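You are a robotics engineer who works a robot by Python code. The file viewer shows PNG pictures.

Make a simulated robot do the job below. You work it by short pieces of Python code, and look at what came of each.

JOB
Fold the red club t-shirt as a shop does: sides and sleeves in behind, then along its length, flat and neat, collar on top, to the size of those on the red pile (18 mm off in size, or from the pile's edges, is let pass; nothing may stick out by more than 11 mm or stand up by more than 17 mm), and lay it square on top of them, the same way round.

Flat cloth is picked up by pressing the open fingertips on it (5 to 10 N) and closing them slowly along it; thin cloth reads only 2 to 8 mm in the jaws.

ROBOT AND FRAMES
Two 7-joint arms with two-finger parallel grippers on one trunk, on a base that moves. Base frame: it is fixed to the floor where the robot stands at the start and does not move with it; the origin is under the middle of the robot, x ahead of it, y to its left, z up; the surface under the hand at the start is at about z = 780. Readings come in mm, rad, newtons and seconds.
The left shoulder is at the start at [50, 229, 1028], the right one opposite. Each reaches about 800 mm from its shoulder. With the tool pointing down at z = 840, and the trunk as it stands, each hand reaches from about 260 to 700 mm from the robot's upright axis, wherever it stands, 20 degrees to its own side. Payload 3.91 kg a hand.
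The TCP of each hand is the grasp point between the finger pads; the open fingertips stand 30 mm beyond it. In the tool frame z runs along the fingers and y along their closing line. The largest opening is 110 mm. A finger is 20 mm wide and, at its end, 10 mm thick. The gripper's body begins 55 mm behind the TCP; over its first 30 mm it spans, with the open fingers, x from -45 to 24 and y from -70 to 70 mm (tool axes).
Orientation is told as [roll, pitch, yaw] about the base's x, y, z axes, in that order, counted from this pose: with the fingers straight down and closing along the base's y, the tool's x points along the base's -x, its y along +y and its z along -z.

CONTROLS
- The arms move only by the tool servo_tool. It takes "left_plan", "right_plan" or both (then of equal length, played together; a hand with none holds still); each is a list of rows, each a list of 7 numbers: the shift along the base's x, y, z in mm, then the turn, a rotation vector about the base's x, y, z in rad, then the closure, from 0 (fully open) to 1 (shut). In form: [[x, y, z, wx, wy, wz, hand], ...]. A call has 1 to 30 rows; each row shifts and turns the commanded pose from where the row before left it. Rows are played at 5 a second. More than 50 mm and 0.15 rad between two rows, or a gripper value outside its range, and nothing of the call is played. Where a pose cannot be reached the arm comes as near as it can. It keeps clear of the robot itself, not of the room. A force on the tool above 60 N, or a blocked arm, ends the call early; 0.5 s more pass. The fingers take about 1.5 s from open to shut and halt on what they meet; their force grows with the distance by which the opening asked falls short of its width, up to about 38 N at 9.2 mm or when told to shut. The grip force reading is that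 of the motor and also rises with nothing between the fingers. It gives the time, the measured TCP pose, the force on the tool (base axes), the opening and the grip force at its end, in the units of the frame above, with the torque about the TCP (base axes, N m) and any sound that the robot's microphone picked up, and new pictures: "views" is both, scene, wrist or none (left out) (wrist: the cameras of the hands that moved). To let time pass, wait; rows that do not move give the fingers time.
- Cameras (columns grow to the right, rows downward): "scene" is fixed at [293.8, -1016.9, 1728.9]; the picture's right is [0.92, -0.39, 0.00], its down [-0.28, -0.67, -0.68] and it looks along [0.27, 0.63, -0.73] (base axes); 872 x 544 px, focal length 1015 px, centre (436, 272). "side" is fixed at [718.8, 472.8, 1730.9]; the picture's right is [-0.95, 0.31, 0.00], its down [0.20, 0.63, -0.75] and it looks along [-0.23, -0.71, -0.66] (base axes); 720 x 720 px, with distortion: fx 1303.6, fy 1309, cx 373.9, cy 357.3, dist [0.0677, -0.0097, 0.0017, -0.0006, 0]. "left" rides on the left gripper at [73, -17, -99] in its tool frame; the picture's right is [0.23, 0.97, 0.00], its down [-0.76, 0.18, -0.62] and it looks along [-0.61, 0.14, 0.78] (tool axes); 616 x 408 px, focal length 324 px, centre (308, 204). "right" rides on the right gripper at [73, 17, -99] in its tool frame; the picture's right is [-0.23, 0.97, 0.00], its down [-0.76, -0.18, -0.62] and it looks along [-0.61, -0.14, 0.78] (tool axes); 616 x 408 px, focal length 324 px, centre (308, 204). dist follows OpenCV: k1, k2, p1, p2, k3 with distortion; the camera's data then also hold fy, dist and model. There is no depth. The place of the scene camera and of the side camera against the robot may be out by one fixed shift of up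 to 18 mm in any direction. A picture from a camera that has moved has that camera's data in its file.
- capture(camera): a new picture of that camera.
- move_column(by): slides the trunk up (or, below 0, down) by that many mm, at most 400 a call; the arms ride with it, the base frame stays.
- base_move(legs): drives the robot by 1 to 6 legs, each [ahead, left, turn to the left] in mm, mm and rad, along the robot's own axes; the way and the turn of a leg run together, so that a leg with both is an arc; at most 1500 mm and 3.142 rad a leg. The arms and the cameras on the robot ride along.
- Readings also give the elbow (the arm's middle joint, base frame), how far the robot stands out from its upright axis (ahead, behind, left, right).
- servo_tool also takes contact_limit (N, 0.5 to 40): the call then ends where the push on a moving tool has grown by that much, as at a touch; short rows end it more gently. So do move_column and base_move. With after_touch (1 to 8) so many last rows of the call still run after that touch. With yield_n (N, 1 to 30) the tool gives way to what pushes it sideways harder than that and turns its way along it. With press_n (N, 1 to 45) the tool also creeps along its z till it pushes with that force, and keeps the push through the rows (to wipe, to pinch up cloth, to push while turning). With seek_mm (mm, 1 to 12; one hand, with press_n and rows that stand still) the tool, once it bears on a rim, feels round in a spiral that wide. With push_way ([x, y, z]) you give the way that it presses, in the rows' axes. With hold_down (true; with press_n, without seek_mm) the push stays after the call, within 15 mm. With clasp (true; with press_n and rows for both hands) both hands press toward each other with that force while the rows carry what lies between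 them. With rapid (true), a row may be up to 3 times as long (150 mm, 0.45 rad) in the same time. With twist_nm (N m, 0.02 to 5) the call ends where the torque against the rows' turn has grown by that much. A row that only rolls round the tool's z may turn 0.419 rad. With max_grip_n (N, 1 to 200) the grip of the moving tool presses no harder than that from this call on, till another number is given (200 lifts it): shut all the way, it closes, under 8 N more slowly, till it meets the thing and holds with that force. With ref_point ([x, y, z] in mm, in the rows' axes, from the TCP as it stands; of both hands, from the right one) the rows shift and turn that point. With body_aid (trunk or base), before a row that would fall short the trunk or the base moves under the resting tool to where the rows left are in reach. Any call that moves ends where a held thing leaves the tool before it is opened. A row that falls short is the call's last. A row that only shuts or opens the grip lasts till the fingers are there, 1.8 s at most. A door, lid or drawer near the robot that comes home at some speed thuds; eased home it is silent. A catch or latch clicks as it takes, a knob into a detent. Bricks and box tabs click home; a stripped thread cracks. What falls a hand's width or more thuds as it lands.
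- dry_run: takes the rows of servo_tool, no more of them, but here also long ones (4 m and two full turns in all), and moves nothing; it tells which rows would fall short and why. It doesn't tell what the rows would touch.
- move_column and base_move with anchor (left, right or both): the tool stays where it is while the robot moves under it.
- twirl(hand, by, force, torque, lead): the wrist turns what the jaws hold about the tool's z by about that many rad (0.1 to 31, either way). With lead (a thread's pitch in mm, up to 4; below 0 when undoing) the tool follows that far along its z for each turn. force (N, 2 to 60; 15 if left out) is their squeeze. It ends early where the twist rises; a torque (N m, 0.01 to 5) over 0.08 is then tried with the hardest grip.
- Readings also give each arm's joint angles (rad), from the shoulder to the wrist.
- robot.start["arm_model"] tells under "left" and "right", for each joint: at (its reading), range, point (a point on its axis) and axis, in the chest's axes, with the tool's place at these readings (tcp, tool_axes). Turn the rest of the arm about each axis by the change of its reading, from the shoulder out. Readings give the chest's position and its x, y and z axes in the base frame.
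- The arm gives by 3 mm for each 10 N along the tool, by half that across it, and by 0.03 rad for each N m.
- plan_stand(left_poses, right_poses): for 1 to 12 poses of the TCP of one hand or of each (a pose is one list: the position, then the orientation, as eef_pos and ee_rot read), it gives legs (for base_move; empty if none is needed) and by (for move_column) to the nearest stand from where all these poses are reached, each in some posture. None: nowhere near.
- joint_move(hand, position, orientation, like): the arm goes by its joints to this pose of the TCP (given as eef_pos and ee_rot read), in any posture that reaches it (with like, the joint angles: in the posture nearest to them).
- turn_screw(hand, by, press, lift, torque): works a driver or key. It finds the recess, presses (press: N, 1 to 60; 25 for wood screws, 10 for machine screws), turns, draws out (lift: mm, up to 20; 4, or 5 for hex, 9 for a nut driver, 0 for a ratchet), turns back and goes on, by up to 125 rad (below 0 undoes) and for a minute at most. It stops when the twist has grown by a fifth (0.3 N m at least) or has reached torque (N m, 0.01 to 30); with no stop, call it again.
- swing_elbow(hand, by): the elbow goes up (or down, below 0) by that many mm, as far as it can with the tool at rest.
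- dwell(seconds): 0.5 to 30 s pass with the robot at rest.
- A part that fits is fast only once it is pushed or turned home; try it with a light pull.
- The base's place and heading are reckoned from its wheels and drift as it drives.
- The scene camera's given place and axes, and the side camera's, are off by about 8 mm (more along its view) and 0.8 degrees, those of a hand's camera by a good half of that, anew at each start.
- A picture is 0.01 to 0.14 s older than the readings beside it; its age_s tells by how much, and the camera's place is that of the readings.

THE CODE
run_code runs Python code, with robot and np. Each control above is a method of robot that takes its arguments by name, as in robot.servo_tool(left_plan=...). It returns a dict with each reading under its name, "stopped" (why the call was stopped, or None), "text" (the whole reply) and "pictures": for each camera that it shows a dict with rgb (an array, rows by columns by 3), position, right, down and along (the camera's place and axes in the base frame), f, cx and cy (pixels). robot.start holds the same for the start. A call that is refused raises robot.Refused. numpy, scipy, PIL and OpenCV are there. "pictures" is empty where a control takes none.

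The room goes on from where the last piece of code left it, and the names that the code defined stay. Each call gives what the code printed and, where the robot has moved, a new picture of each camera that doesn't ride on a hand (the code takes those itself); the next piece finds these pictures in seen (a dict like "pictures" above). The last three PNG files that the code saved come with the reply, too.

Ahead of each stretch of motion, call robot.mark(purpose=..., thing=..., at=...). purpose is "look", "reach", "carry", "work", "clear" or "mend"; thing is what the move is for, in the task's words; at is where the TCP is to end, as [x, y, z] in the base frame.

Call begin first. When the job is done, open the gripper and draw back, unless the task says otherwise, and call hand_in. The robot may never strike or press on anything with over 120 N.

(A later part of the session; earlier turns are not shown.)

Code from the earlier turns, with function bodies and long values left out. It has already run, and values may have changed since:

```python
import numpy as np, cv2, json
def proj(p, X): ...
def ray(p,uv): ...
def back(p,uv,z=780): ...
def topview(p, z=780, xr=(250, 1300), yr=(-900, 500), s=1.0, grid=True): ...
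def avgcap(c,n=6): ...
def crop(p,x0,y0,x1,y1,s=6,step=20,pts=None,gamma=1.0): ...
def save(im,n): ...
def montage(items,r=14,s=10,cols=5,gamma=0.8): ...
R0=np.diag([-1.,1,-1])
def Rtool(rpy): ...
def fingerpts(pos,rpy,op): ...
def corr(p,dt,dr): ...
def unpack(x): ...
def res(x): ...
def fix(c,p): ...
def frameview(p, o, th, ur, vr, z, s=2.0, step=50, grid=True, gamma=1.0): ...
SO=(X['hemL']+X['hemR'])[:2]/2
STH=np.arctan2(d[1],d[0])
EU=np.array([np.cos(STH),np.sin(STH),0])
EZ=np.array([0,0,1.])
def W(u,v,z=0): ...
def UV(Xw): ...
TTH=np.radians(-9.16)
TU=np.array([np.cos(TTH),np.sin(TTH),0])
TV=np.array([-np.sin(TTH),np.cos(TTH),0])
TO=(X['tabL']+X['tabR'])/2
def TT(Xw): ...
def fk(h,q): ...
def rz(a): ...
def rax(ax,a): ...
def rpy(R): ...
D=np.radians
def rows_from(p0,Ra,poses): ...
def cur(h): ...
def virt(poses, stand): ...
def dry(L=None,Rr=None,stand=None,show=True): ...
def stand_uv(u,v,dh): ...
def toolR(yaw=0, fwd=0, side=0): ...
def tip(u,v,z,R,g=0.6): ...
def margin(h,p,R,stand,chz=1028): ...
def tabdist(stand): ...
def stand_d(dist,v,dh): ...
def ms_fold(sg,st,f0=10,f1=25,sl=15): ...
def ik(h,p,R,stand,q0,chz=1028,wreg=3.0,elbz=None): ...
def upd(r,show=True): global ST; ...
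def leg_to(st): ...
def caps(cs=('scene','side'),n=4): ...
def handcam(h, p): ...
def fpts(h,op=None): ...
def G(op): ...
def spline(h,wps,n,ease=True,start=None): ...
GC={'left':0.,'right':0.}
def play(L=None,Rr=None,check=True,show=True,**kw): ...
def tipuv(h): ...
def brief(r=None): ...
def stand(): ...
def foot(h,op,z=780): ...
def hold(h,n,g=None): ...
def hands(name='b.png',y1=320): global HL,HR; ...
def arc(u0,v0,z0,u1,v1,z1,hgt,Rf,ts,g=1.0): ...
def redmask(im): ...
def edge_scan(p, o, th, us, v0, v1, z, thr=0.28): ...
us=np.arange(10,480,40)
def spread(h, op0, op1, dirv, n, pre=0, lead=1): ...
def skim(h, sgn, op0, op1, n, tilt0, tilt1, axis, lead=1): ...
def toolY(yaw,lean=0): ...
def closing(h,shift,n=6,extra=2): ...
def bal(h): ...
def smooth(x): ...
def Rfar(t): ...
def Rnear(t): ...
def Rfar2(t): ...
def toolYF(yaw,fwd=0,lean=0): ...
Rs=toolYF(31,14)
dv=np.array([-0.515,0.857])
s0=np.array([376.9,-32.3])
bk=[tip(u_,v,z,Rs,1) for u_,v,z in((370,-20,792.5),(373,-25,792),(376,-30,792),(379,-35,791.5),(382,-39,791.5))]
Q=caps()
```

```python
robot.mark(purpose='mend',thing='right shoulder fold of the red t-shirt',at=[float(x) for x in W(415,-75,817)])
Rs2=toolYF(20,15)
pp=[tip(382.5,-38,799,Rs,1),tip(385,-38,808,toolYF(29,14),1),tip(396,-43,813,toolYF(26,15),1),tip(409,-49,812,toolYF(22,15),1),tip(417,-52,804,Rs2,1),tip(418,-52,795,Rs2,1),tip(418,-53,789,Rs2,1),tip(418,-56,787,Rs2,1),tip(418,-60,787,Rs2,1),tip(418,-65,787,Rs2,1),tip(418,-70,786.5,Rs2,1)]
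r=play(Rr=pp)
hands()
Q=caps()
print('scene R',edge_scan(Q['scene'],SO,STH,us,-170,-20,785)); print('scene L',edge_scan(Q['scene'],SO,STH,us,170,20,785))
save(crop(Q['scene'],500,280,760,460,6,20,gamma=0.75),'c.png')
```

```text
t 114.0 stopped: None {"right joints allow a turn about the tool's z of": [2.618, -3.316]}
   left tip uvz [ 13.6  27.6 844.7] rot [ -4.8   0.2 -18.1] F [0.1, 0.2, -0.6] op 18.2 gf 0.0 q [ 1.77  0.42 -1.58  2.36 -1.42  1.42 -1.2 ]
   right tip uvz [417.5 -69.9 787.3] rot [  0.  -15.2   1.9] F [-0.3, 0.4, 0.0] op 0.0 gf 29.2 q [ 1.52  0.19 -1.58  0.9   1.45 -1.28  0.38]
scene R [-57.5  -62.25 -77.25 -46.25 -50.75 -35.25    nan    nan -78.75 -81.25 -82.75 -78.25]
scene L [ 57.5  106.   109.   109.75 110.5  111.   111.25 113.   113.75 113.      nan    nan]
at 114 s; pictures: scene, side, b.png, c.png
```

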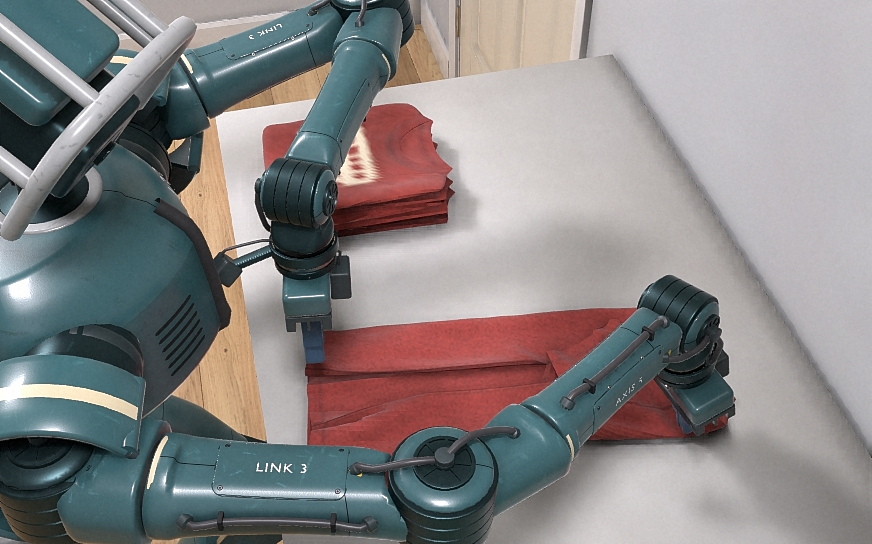

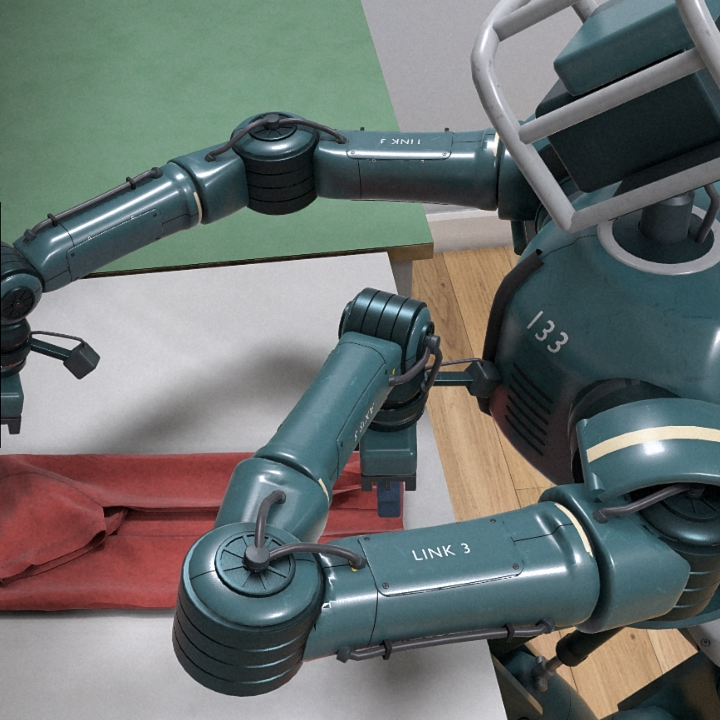

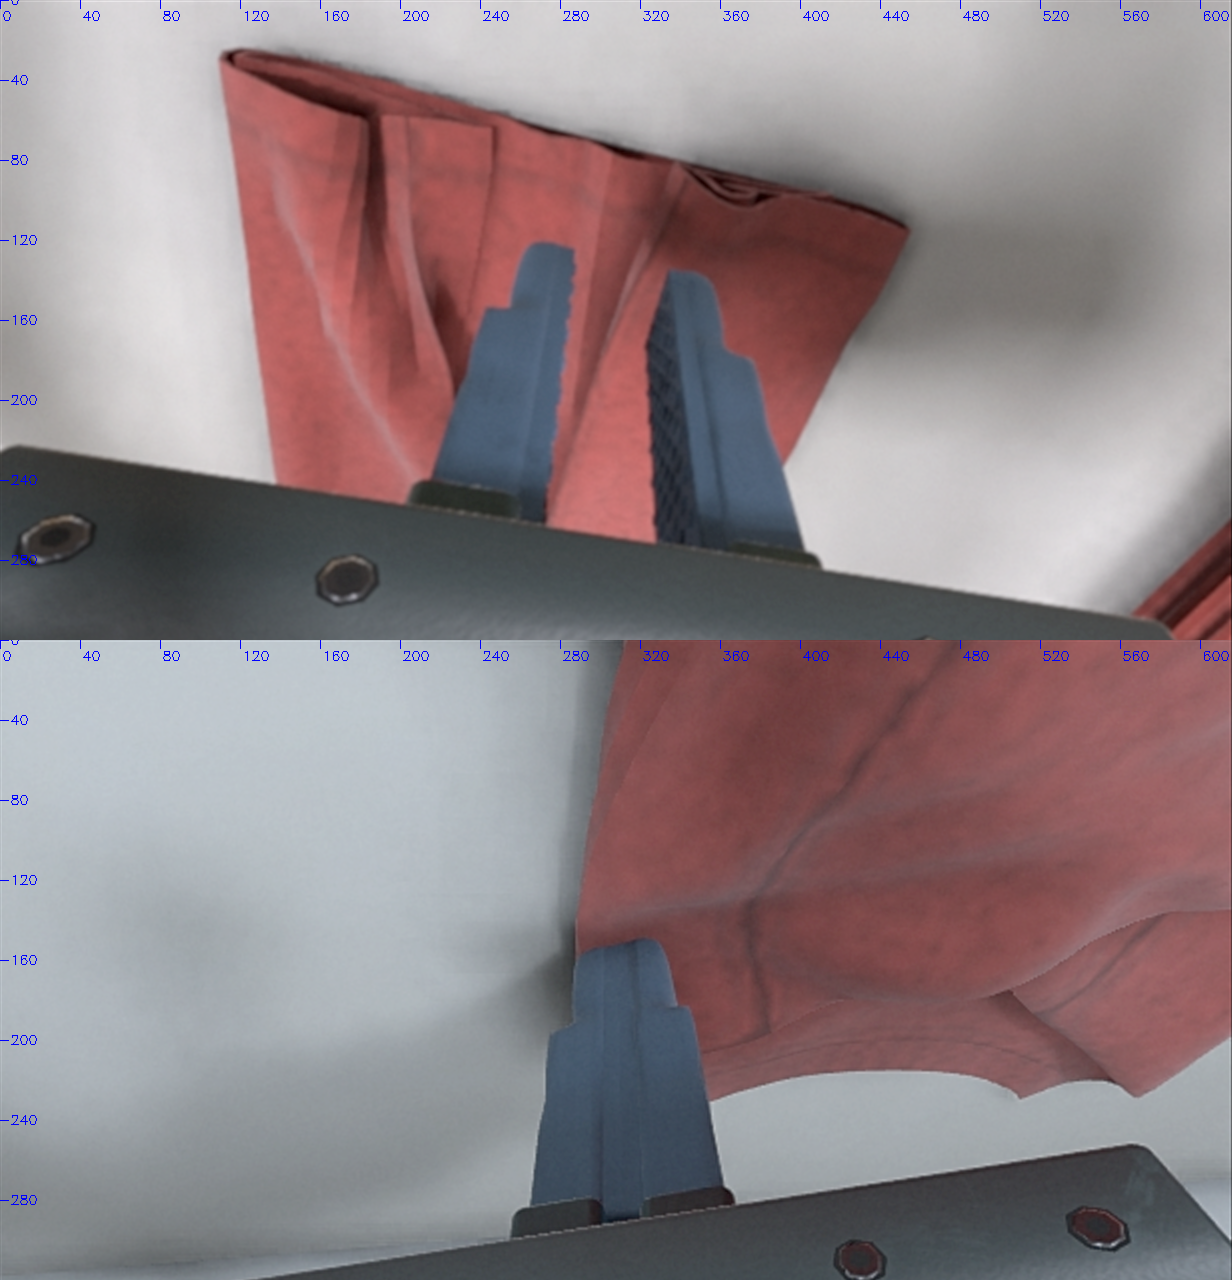

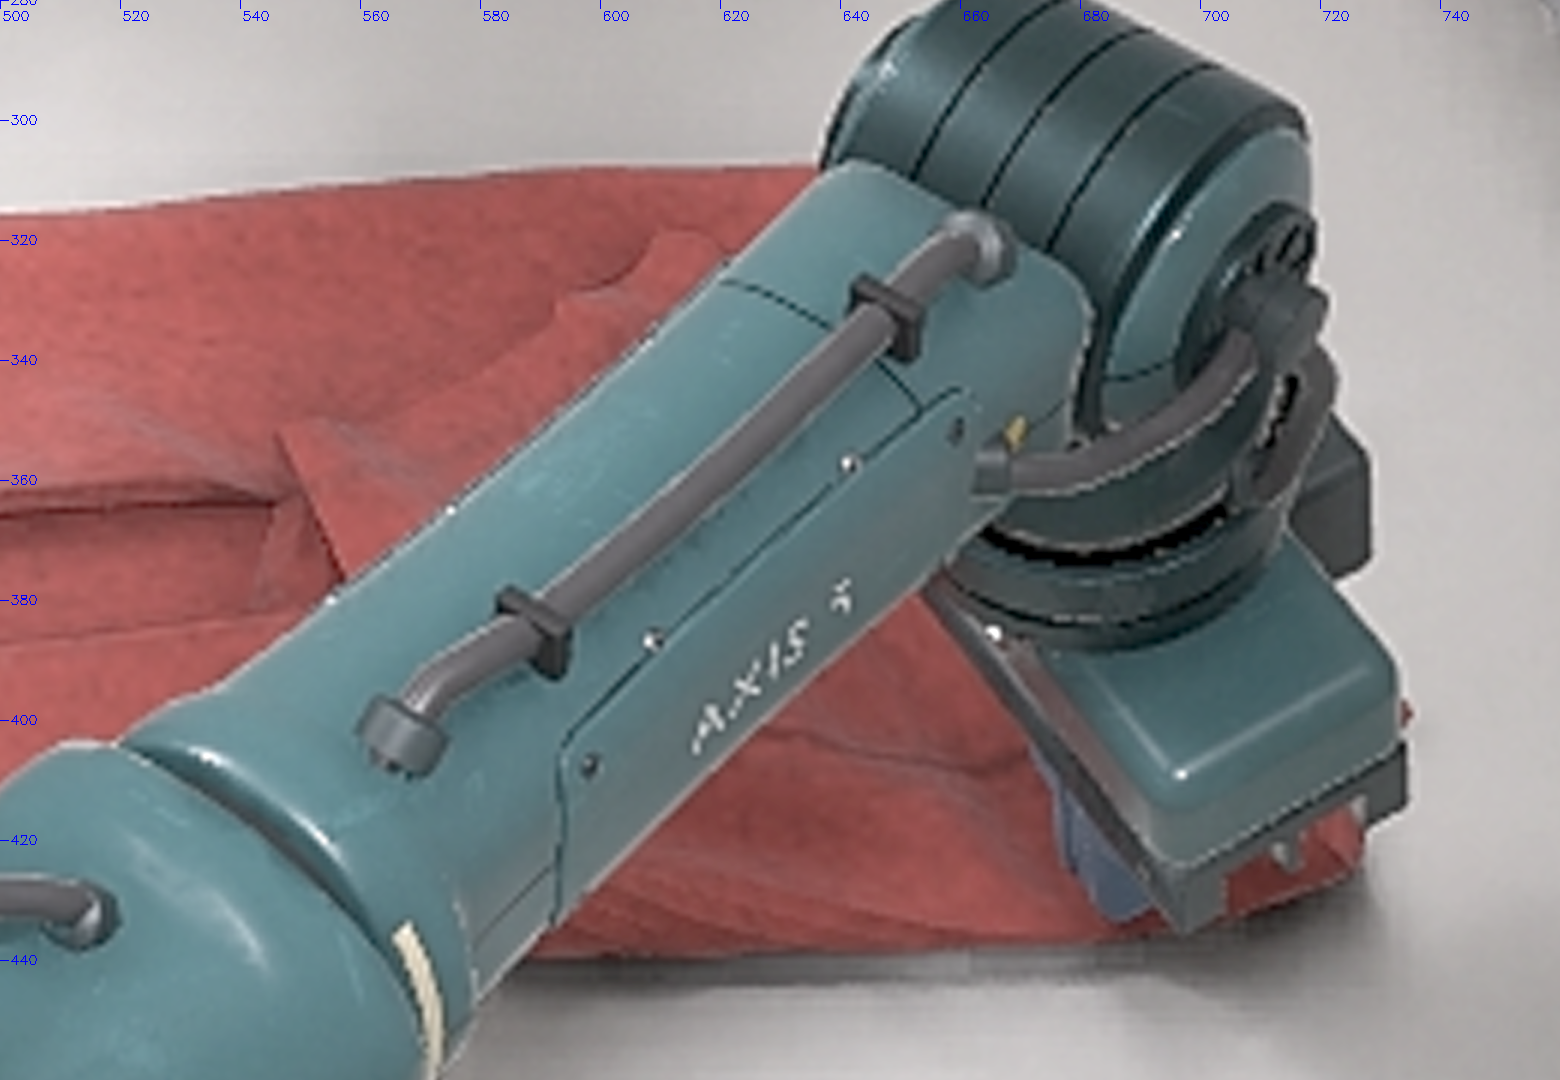

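```python
robot.mark(purpose='work',thing='right shoulder fold of the red t-shirt',at=[float(x) for x in W(410,-73,813)])
r=play(Rr=[tip(417.5,-70,785,Rs2,1),tip(417.5,-70,783.5,Rs2,1),tip(417.5,-70,783.5,Rs2,1)])
robot.mark(purpose='clear',thing='red t-shirt',at=[float(x) for x in W(150,-230,900)])
Rp=spline('right',[tip(415,-71,815,Rs2,1),tip(330,-150,865,toolYF(25,8),1),tip(150,-230,870,toolYF(45,0),1)],15)
Lp=hold('left',3)+spline('left',[tip(40,90,870,toolR(0),G(10)),tip(60,210,890,toolR(0),1)],12)
r=play(L=Lp,Rr=Rp)
Q=caps(n=8)
print(us)
print('scene L',edge_scan(Q['scene'],SO,STH,us,170,20,785)); print('side L',edge_scan(Q['side'],SO,STH,us,170,20,785))
print('scene R',edge_scan(Q['scene'],SO,STH,us,-170,-20,785)); print('side R',edge_scan(Q['side'],SO,STH,us,-170,-20,785))
save(np.hstack([frameview(Q['scene'],SO,STH,(-30,530),(-140,160),785,2.3,20,gamma=0.8),frameview(Q['side'],SO,STH,(-30,530),(-140,160),785,2.3,20,gamma=0.8)]),'a.png')
save(crop(Q['scene'],290,290,760,480,3.3,20,gamma=0.8),'c.png')
```

```text
t 114.9 stopped: None {"right joints allow a turn about the tool's z of": [2.618, -3.316]}
   left tip uvz [ 13.6  27.6 844.7] rot [ -4.8   0.2 -18.1] F [0.4, 0.2, -0.3] op 18.2 gf 0.1 q [ 1.77  0.42 -1.58  2.36 -1.42  1.42 -1.2 ]
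   right tip uvz [417.3 -69.5 783.9] rot [  0.  -15.2   1.8] F [-0.4, 0.1, 1.7] op 0.0 gf 30.0 q [ 1.52  0.18 -1.58  0.9   1.45 -1.27  0.38]
t 118.3 stopped: None {"left joints allow a turn about the tool's z of": [1.222, -4.887], "right joints allow a turn about the tool's z of": [2.618, -3.316]}
   left tip uvz [ 59.4 210.8 890.2] rot [  0.    0.2 -17.9] F [0.1, 0.0, -0.5] op 0.0 gf 26.4 q [ 1.84  1.11 -1.5   2.4  -1.25  1.69 -1.82]
   right tip uvz [ 149.9 -230.8  868.8] rot [-0.3 -0.1 26.7] F [-0.2, 0.0, 0.0] op 0.0 gf 29.3 q [ 1.73  1.01 -1.53  2.1   1.72 -1.68  0.3 ]
[ 10  50  90 130 170 210 250 290 330 370 410 450]
scene L [106.25 106.   109.   109.75 110.5  111.   111.25 113.25 113.75 113.5  110.5  108.75]
side L [ 31.25    nan    nan 106.5  106.75 110.75 111.   111.25 112.    81.5     nan    nan]
scene R [-84.75 -85.5  -85.25 -22.25    nan    nan -80.75 -77.   -78.   -80.   -80.5  -75.  ]
side R [-89.5     nan    nan -71.   -86.75 -85.   -83.   -83.5  -82.5  -82.      nan    nan]
at 118 s; pictures: scene, side, a.png, c.png
```

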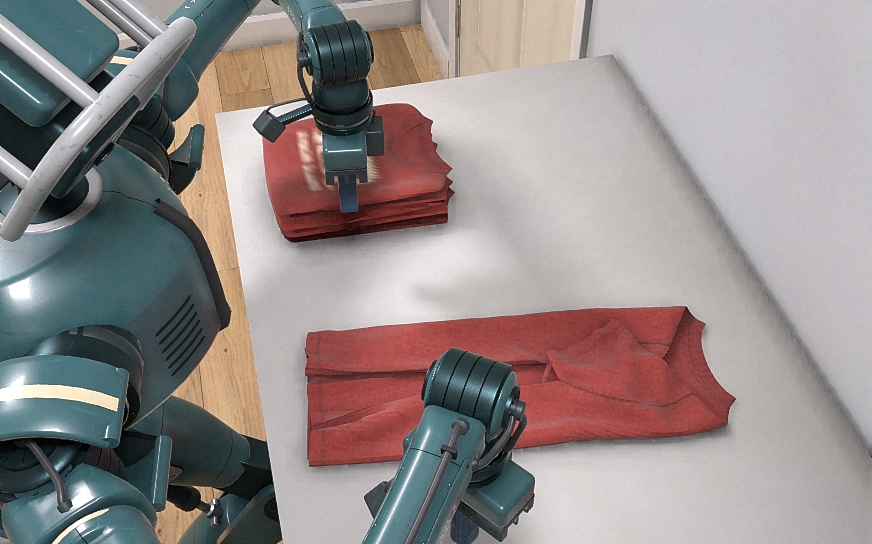

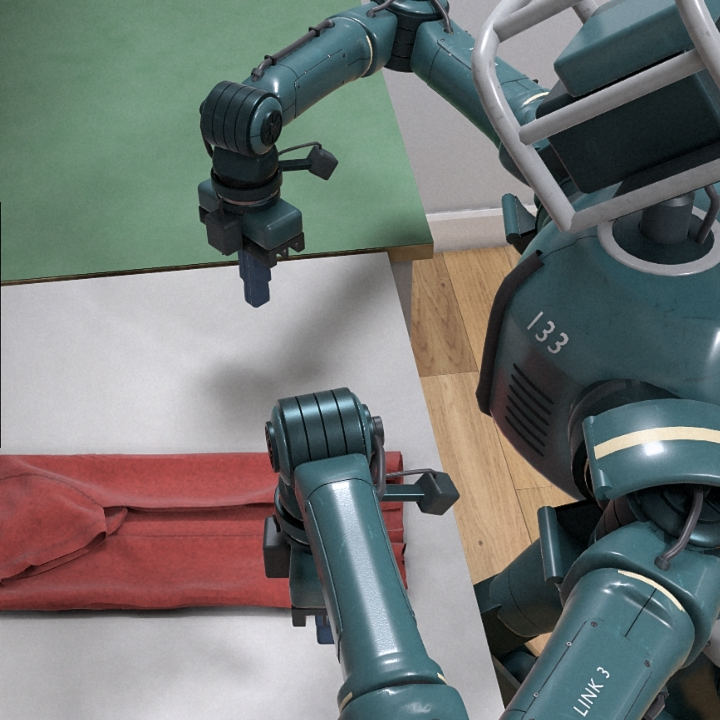

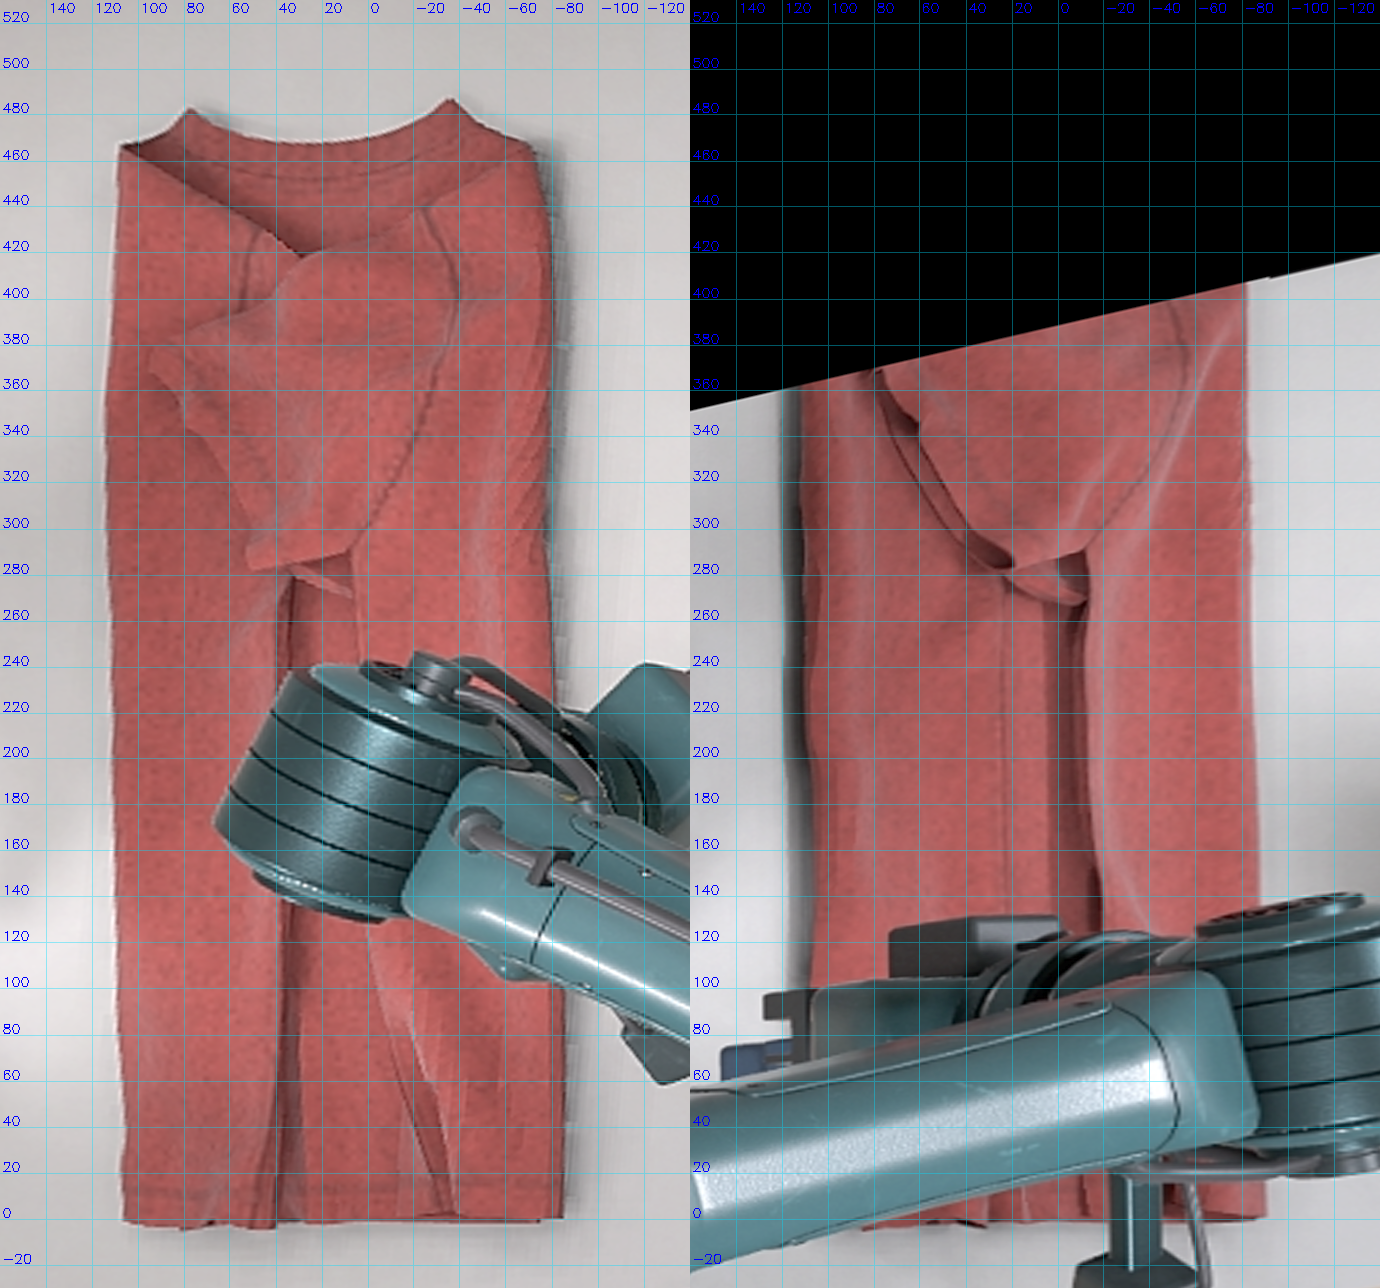

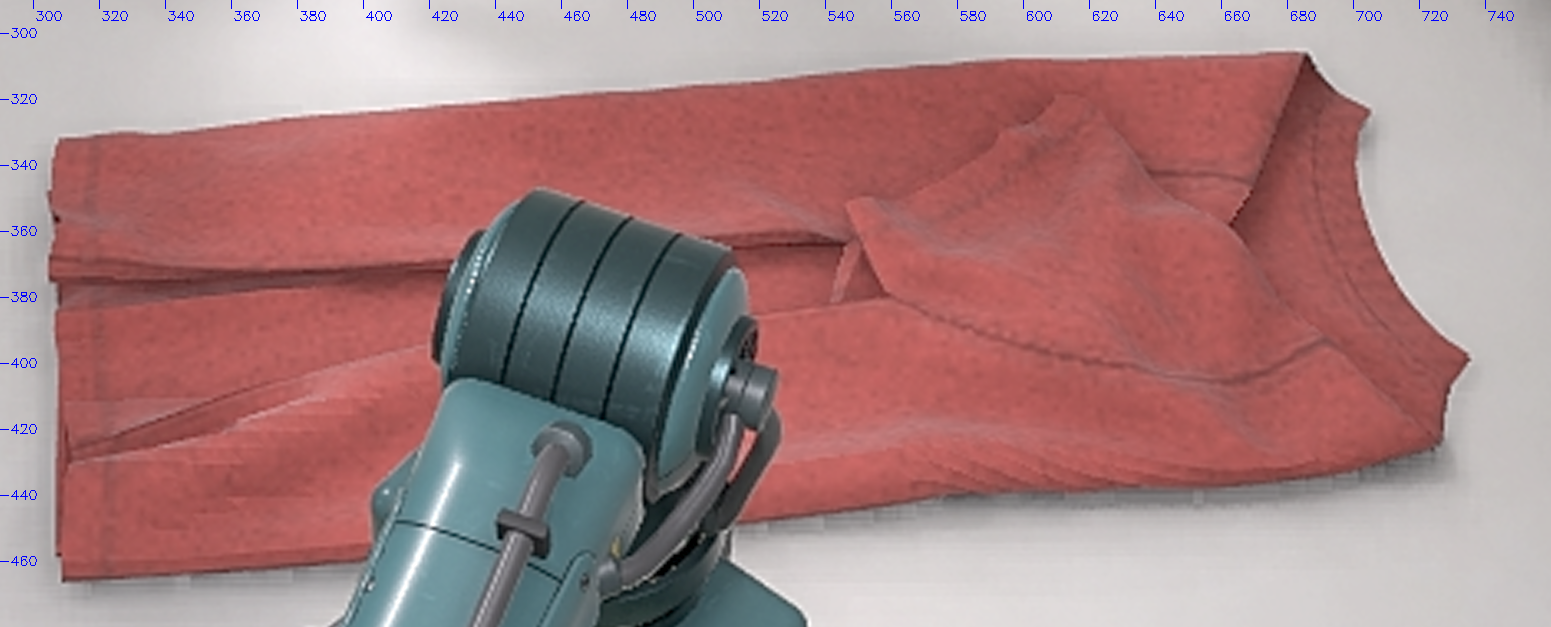

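```python
def WT(x,y,z=0): return TO+x*TU+y*TV+z*EZ
def toolC(h,alpha,splay=20,yaw=0):
    # closing line along table x, camera outward; alpha: fingers point forward; splay: wrist outward
    sg=1 if h=='left' else -1
    return rz(TTH+D(yaw))@rax([0,1,0],-D(alpha))@rax([1,0,0],-sg*D(splay))@rz(-sg*np.pi/2)@R0
def tipT(x,y,z,R,g=1): return (WT(x,y,z)-30*R[:,2],R,g)
def standT(d,y,dh=0): p=WT(-d,y); return (p[0],p[1],TTH+D(dh))
R_=toolC('right',60); print(TT(TO+R_[:,2]),TT(TO+R_[:,0]),TT(TO+R_[:,1]))
YC=-100
for d in(310,340,370,400):
  for al,sp in((60,20),(70,20)):
    h='right'; y=YC-68
    ps=[tipT(100,y-60,900,toolC(h,0,sp)),tipT(0,y,860,toolC(h,al*0.6,sp)),tipT(-30,y,790,toolC(h,al,sp),.5),tipT(10,y,780,toolC(h,al,sp),.5),tipT(-4,y,782,toolC(h,al,sp)),tipT(5,y,880,toolC(h,35,sp)),tipT(20,y,990,toolC(h,10,sp)),tipT(130,y,950,toolC(h,-5,sp)),tipT(205,y,810,toolC(h,-15,sp))]
    st=standT(d,YC)
    # the left arm stands where it is; only the right is tested
    print(d,al,sp,dry(None,ps,st,False)['text'][:230],round(margin(h,*ps[-1][:2],st)))
```

```text
[ 0.81  0.34 -0.47] [ 0.3  -0.94 -0.17] [-0.5  -0.   -0.87]
310 60 20 right hand would fall short: row 2, 3, 4, 5, 6, 7 (row 2: joint 4 at its end (1 is at the shoulder); short by 49.0 mm and 0.209 rad; another posture of the arm reaches the last pose; with body_aid the robot looks for a place from  74
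310 70 20 right hand would fall short: row 2, 3, 4, 5, 6, 7 (row 2: joint 4 at its end (1 is at the shoulder); short by 58.0 mm and 0.297 rad; another posture of the arm reaches the last pose; with body_aid the robot looks for a place from  74
340 60 20 right hand would fall short: row 2, 3, 4, 5, 6 (row 2: joint 4 at its end (1 is at the shoulder); short by 29.0 mm and 0.122 rad; another posture of the arm reaches the last pose; with body_aid the robot looks for a place from whi 45
340 70 20 right hand would fall short: row 2, 3, 4, 5, 6 (row 2: joint 4 at its end (1 is at the shoulder); short by 40.0 mm and 0.192 rad; another posture of the arm reaches the last pose; with body_aid the robot looks for a place from whi 45
370 60 20 right hand would fall short: row 2, 3, 4, 5, 6 (row 2: joint 4 at its end (1 is at the shoulder); short by 9.0 mm and 0.035 rad; another posture of the arm reaches the last pose; with body_aid the robot looks for a place from whic 15
370 70 20 right hand would fall short: row 2, 3, 4, 5, 6 (row 2: joint 4 at its end (1 is at the shoulder); short by 20.0 mm and 0.105 rad; another posture of the arm reaches the last pose; with body_aid the robot looks for a place from whi 15
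400 60 20 right hand would fall short: row 3, 6, 9 (row 3: joint 4 at its end (1 is at the shoulder); short by 68.0 mm and 0.332 rad; no clear posture reaches the last pose from here; it does with the base 100.0 mm ahead and 0.0 to the left -15
400 70 20 right hand would fall short: row 3, 4, 5, 6, 9 (row 3: joint 4 at its end (1 is at the shoulder); short by 87.0 mm and 0.471 rad; no clear posture reaches the last pose from here; it does with the base 100.0 mm ahead and 0.0 to th -15
at 118 s; pictures: scene, side
```

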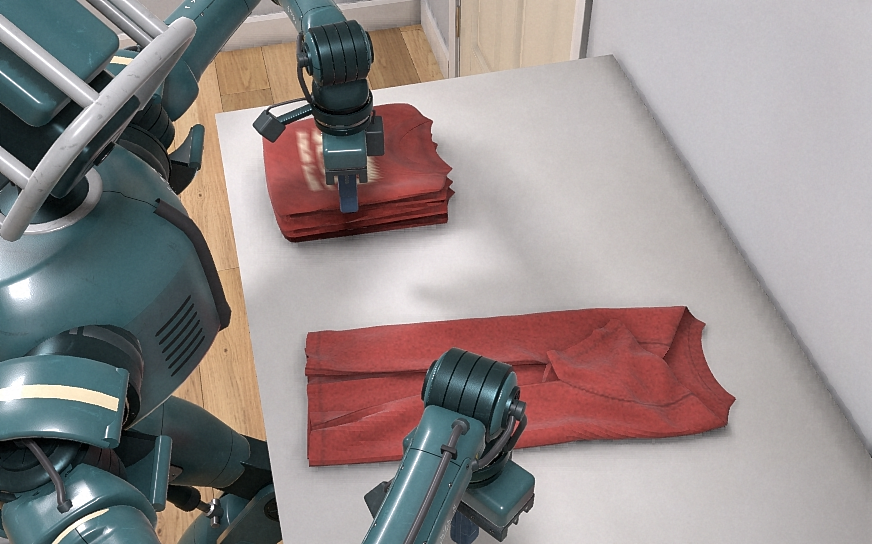

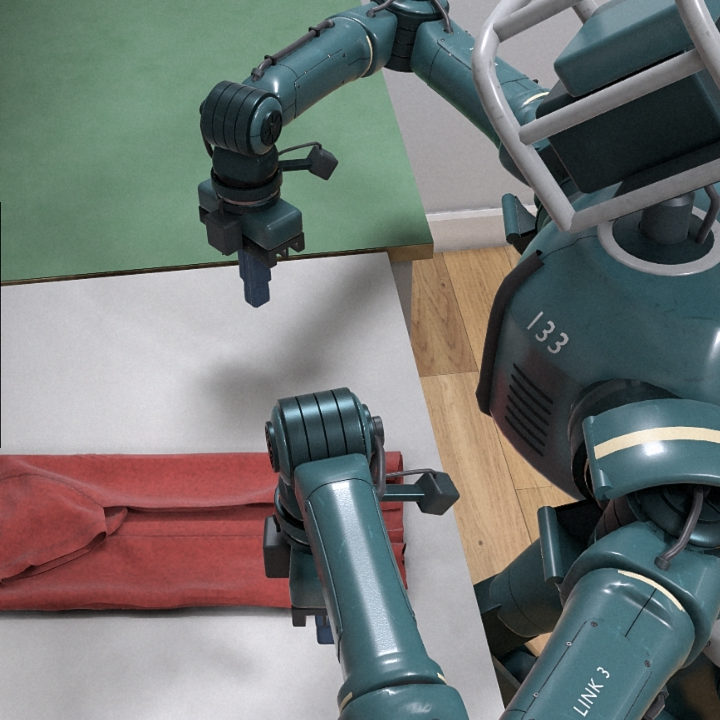

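```python
robot.mark(purpose='reach',thing='folded strip of the red t-shirt',at=[float(x) for x in W(128,12,816)])
Rq=toolR(0,29)
Rp=spline('right',[tip(300,-80,865,toolYF(15,18),G(80)),tip(428,14,835,Rq,G(108)),tip(436,17,792,Rq,G(108))],16)
Lp=hold('left',2)+spline('left',[tip(110,70,860,toolR(0),G(90)),tip(128,12,825,toolR(0),G(108)),tip(128,12,790,toolR(0),G(108))],14)
r=play(L=Lp,Rr=Rp)
r=play(L=hold('left',6),Rr=hold('right',6),press_n=7,check=False); bal('left'); bal('right')
hands()
```

```text
t 122.0 stopped: None {"left joints allow a turn about the tool's z of": [1.396, -4.538], "right joints allow a turn about the tool's z of": [2.094, -4.014]}
   left tip uvz [128.5  11.2 790.3] rot [ -0.2   0.  -18.5] F [0.3, 0.1, -0.4] op 106.2 gf 0.1 q [ 1.63  0.34 -1.7   1.94 -1.55  1.45 -1.55]
   right tip uvz [436.3  18.2 791.8] rot [  0.  -28.7 -18.1] F [-0.4, 0.2, 0.2] op 105.6 gf 0.0 q [ 1.53 -0.05 -1.67  0.83  1.19 -1.16  0.98]
t 123.5 stopped: None {'left_mean force': [-0.12, 0.51, 4.65], 'right_mean force': [-1.11, 0.21, 2.02], "left joints allow a turn about the tool's z of": [1.396, -4.538], "right joints allow a turn about the tool's z of": [2.094, -3.84]}
   left tip uvz [128.1  11.1 786. ] rot [  0.2  -0.3 -18.5] F [0.0, 1.0, 6.4] op 106.2 gf 0.1 q [ 1.63  0.34 -1.7   1.94 -1.57  1.45 -1.55]
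   right tip uvz [441.1  18.4 785.2] rot [  0.2 -28.8 -18.1] F [-2.3, 0.2, 4.8] op 105.6 gf 0.0 q [ 1.51 -0.07 -1.67  0.78  1.19 -1.14  0.95]
   left F tool [ 0.3  1.  -6.4] M tip (Nmm) [-126.    1.   11.] load centre y,x (mm) 19.7 0.2
   right F tool [-0.3 -0.5 -5.3] M tip (Nmm) [-41. -15.  -9.] load centre y,x (mm) 7.8 -2.8
at 124 s; pictures: scene, side, b.png
```

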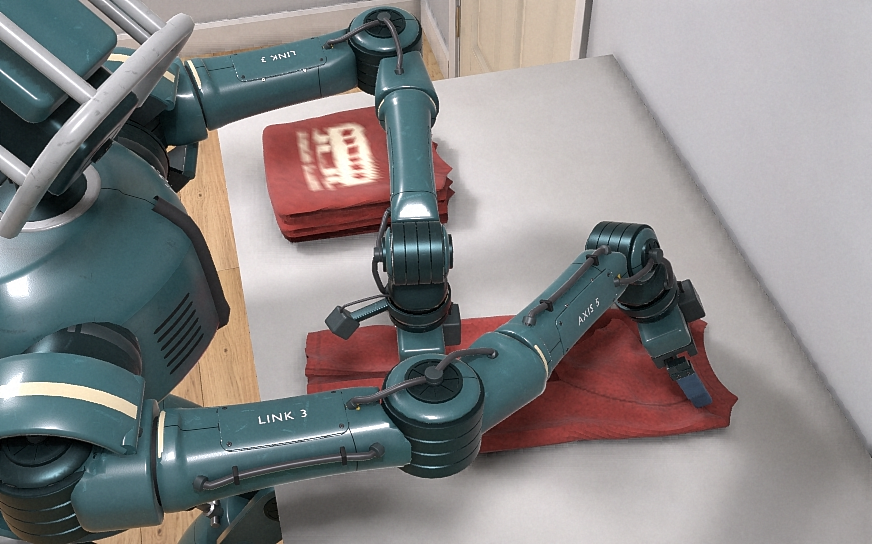

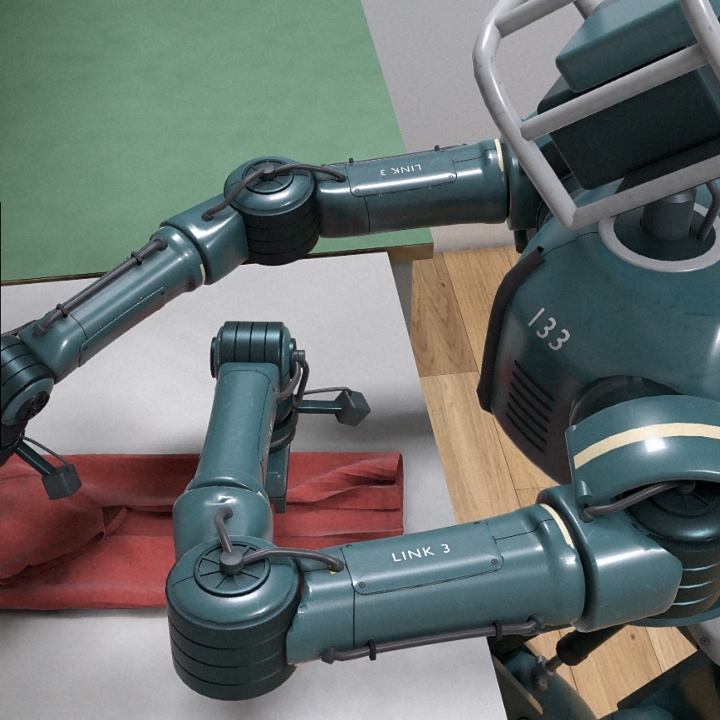

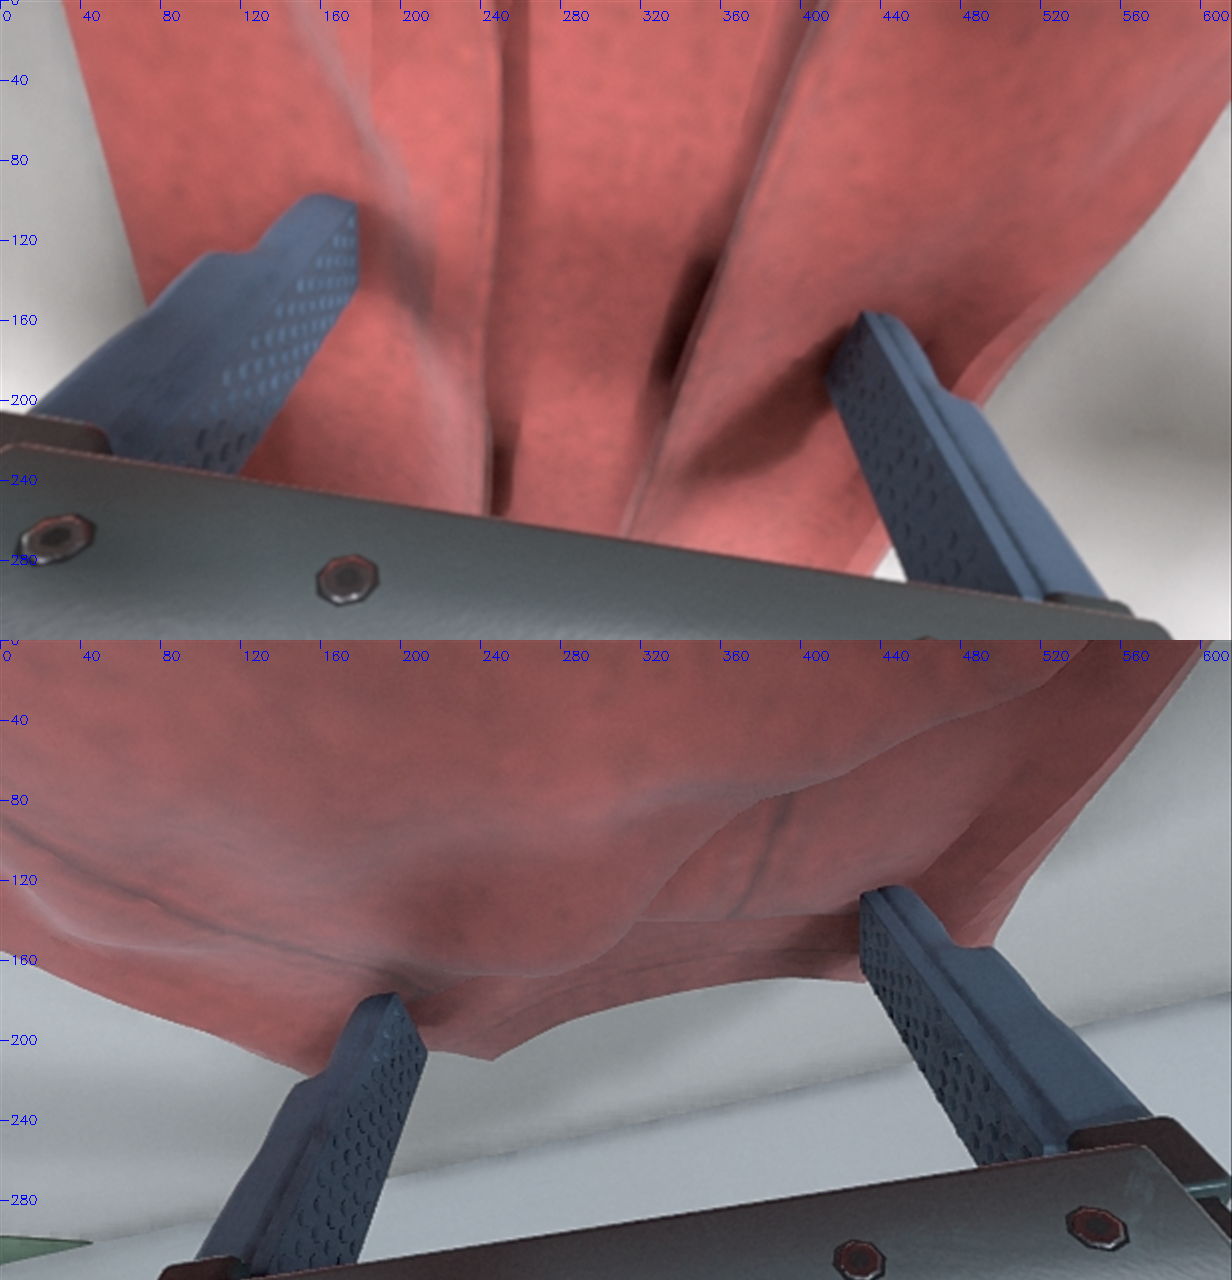

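```python
C=caps()
save(np.hstack([frameview(C['scene'],TO,TTH,(-60,620),(-330,430),785,1.2,50,gamma=0.8),frameview(C['side'],TO,TTH,(-60,620),(-330,430),785,1.2,50,gamma=0.8)]),'a.png')
save(C['scene']['rgb'],'b.png'); save(C['side']['rgb'],'c.png')
print(TO,TTH,SO,STH)
```

```text
[ 400.76 -257.07    0.  ] -0.15987215948268058 [ 441.65 -335.06] -0.31793615908664724
at 125 s; pictures: a.png, b.png, c.png
```

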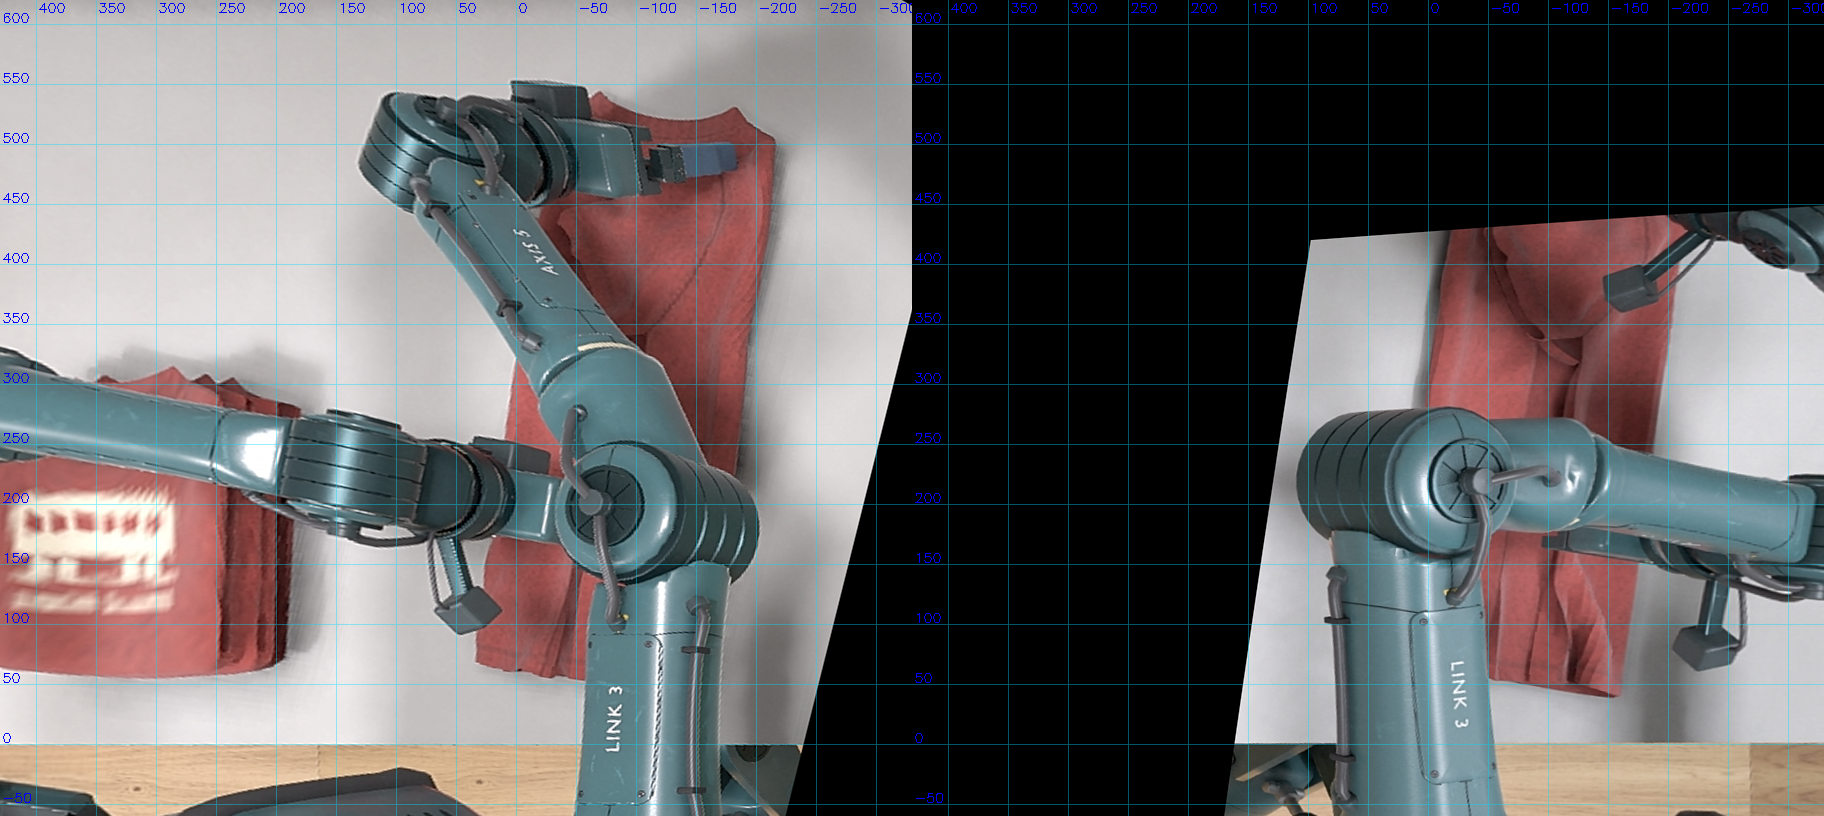

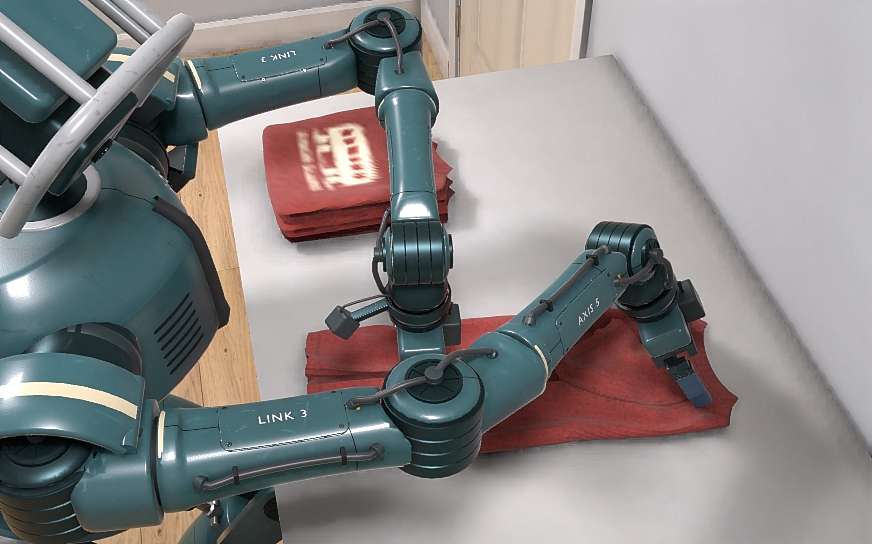

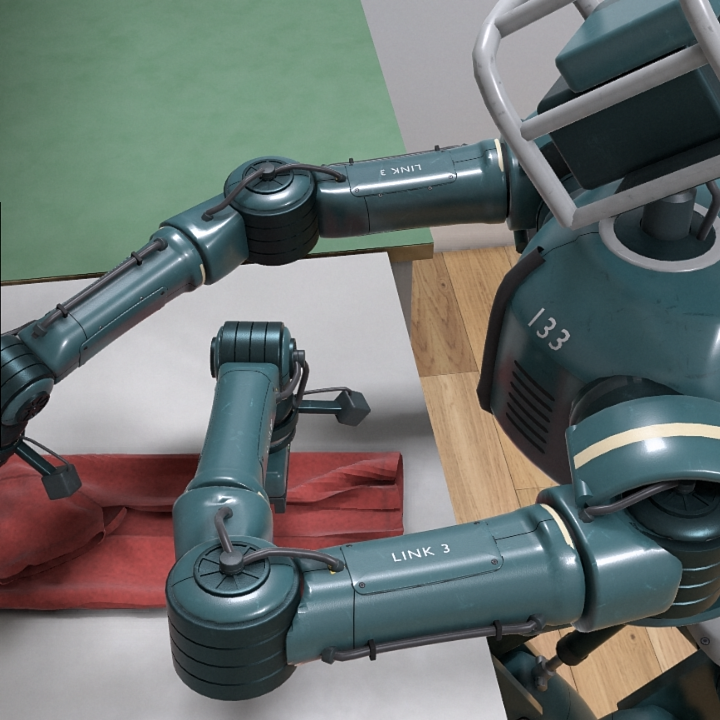

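```python
C0=C
hands('c.png')
p,R=cur('left')
robot.mark(purpose='work',thing='red club t-shirt (stretch the folded strip flat)',at=list(map(float,p-15*EU)))
L=[(p-15*EU*t,R,GC['left']) for t in (0.15,0.35,0.55,0.75,0.9,1.0)]
r=play(L=L,press_n=6.5)
bal('left');bal('right')
C=caps()
save(np.hstack([frameview(C['scene'],SO,STH,(-80,520),(-160,160),785,1.6,50,gamma=0.8),frameview(C0['side'],SO,STH,(-80,520),(-160,160),785,1.6,50,gamma=0.8),frameview(C['side'],SO,STH,(-80,520),(-160,160),785,1.6,50,gamma=0.8)]),'a.png')
hands('b.png')
```

```text
t 126.6 stopped: None {"left joints allow a turn about the tool's z of": [1.396, -4.363]}
   left tip uvz [115.9  11.5 786.1] rot [  0.1  -0.7 -18.5] F [4.5, -1.5, 6.0] op 106.2 gf 0.3 q [ 1.63  0.34 -1.7   1.99 -1.58  1.45 -1.5 ]
   right tip uvz [441.1  18.5 785.2] rot [  0.2 -28.8 -18.1] F [-2.6, 0.1, 4.9] op 105.6 gf 0.1 q [ 1.51 -0.07 -1.67  0.78  1.19 -1.14  0.95]
   left F tool [-4.8  0.  -5.9] M tip (Nmm) [-173.   65.   82.] load centre y,x (mm) 29.0 11.0
   right F tool [-0.2 -0.7 -5.5] M tip (Nmm) [-60. -17. -13.] load centre y,x (mm) 10.9 -3.1
at 127 s; pictures: scene, side, c.png, a.png, b.png
```

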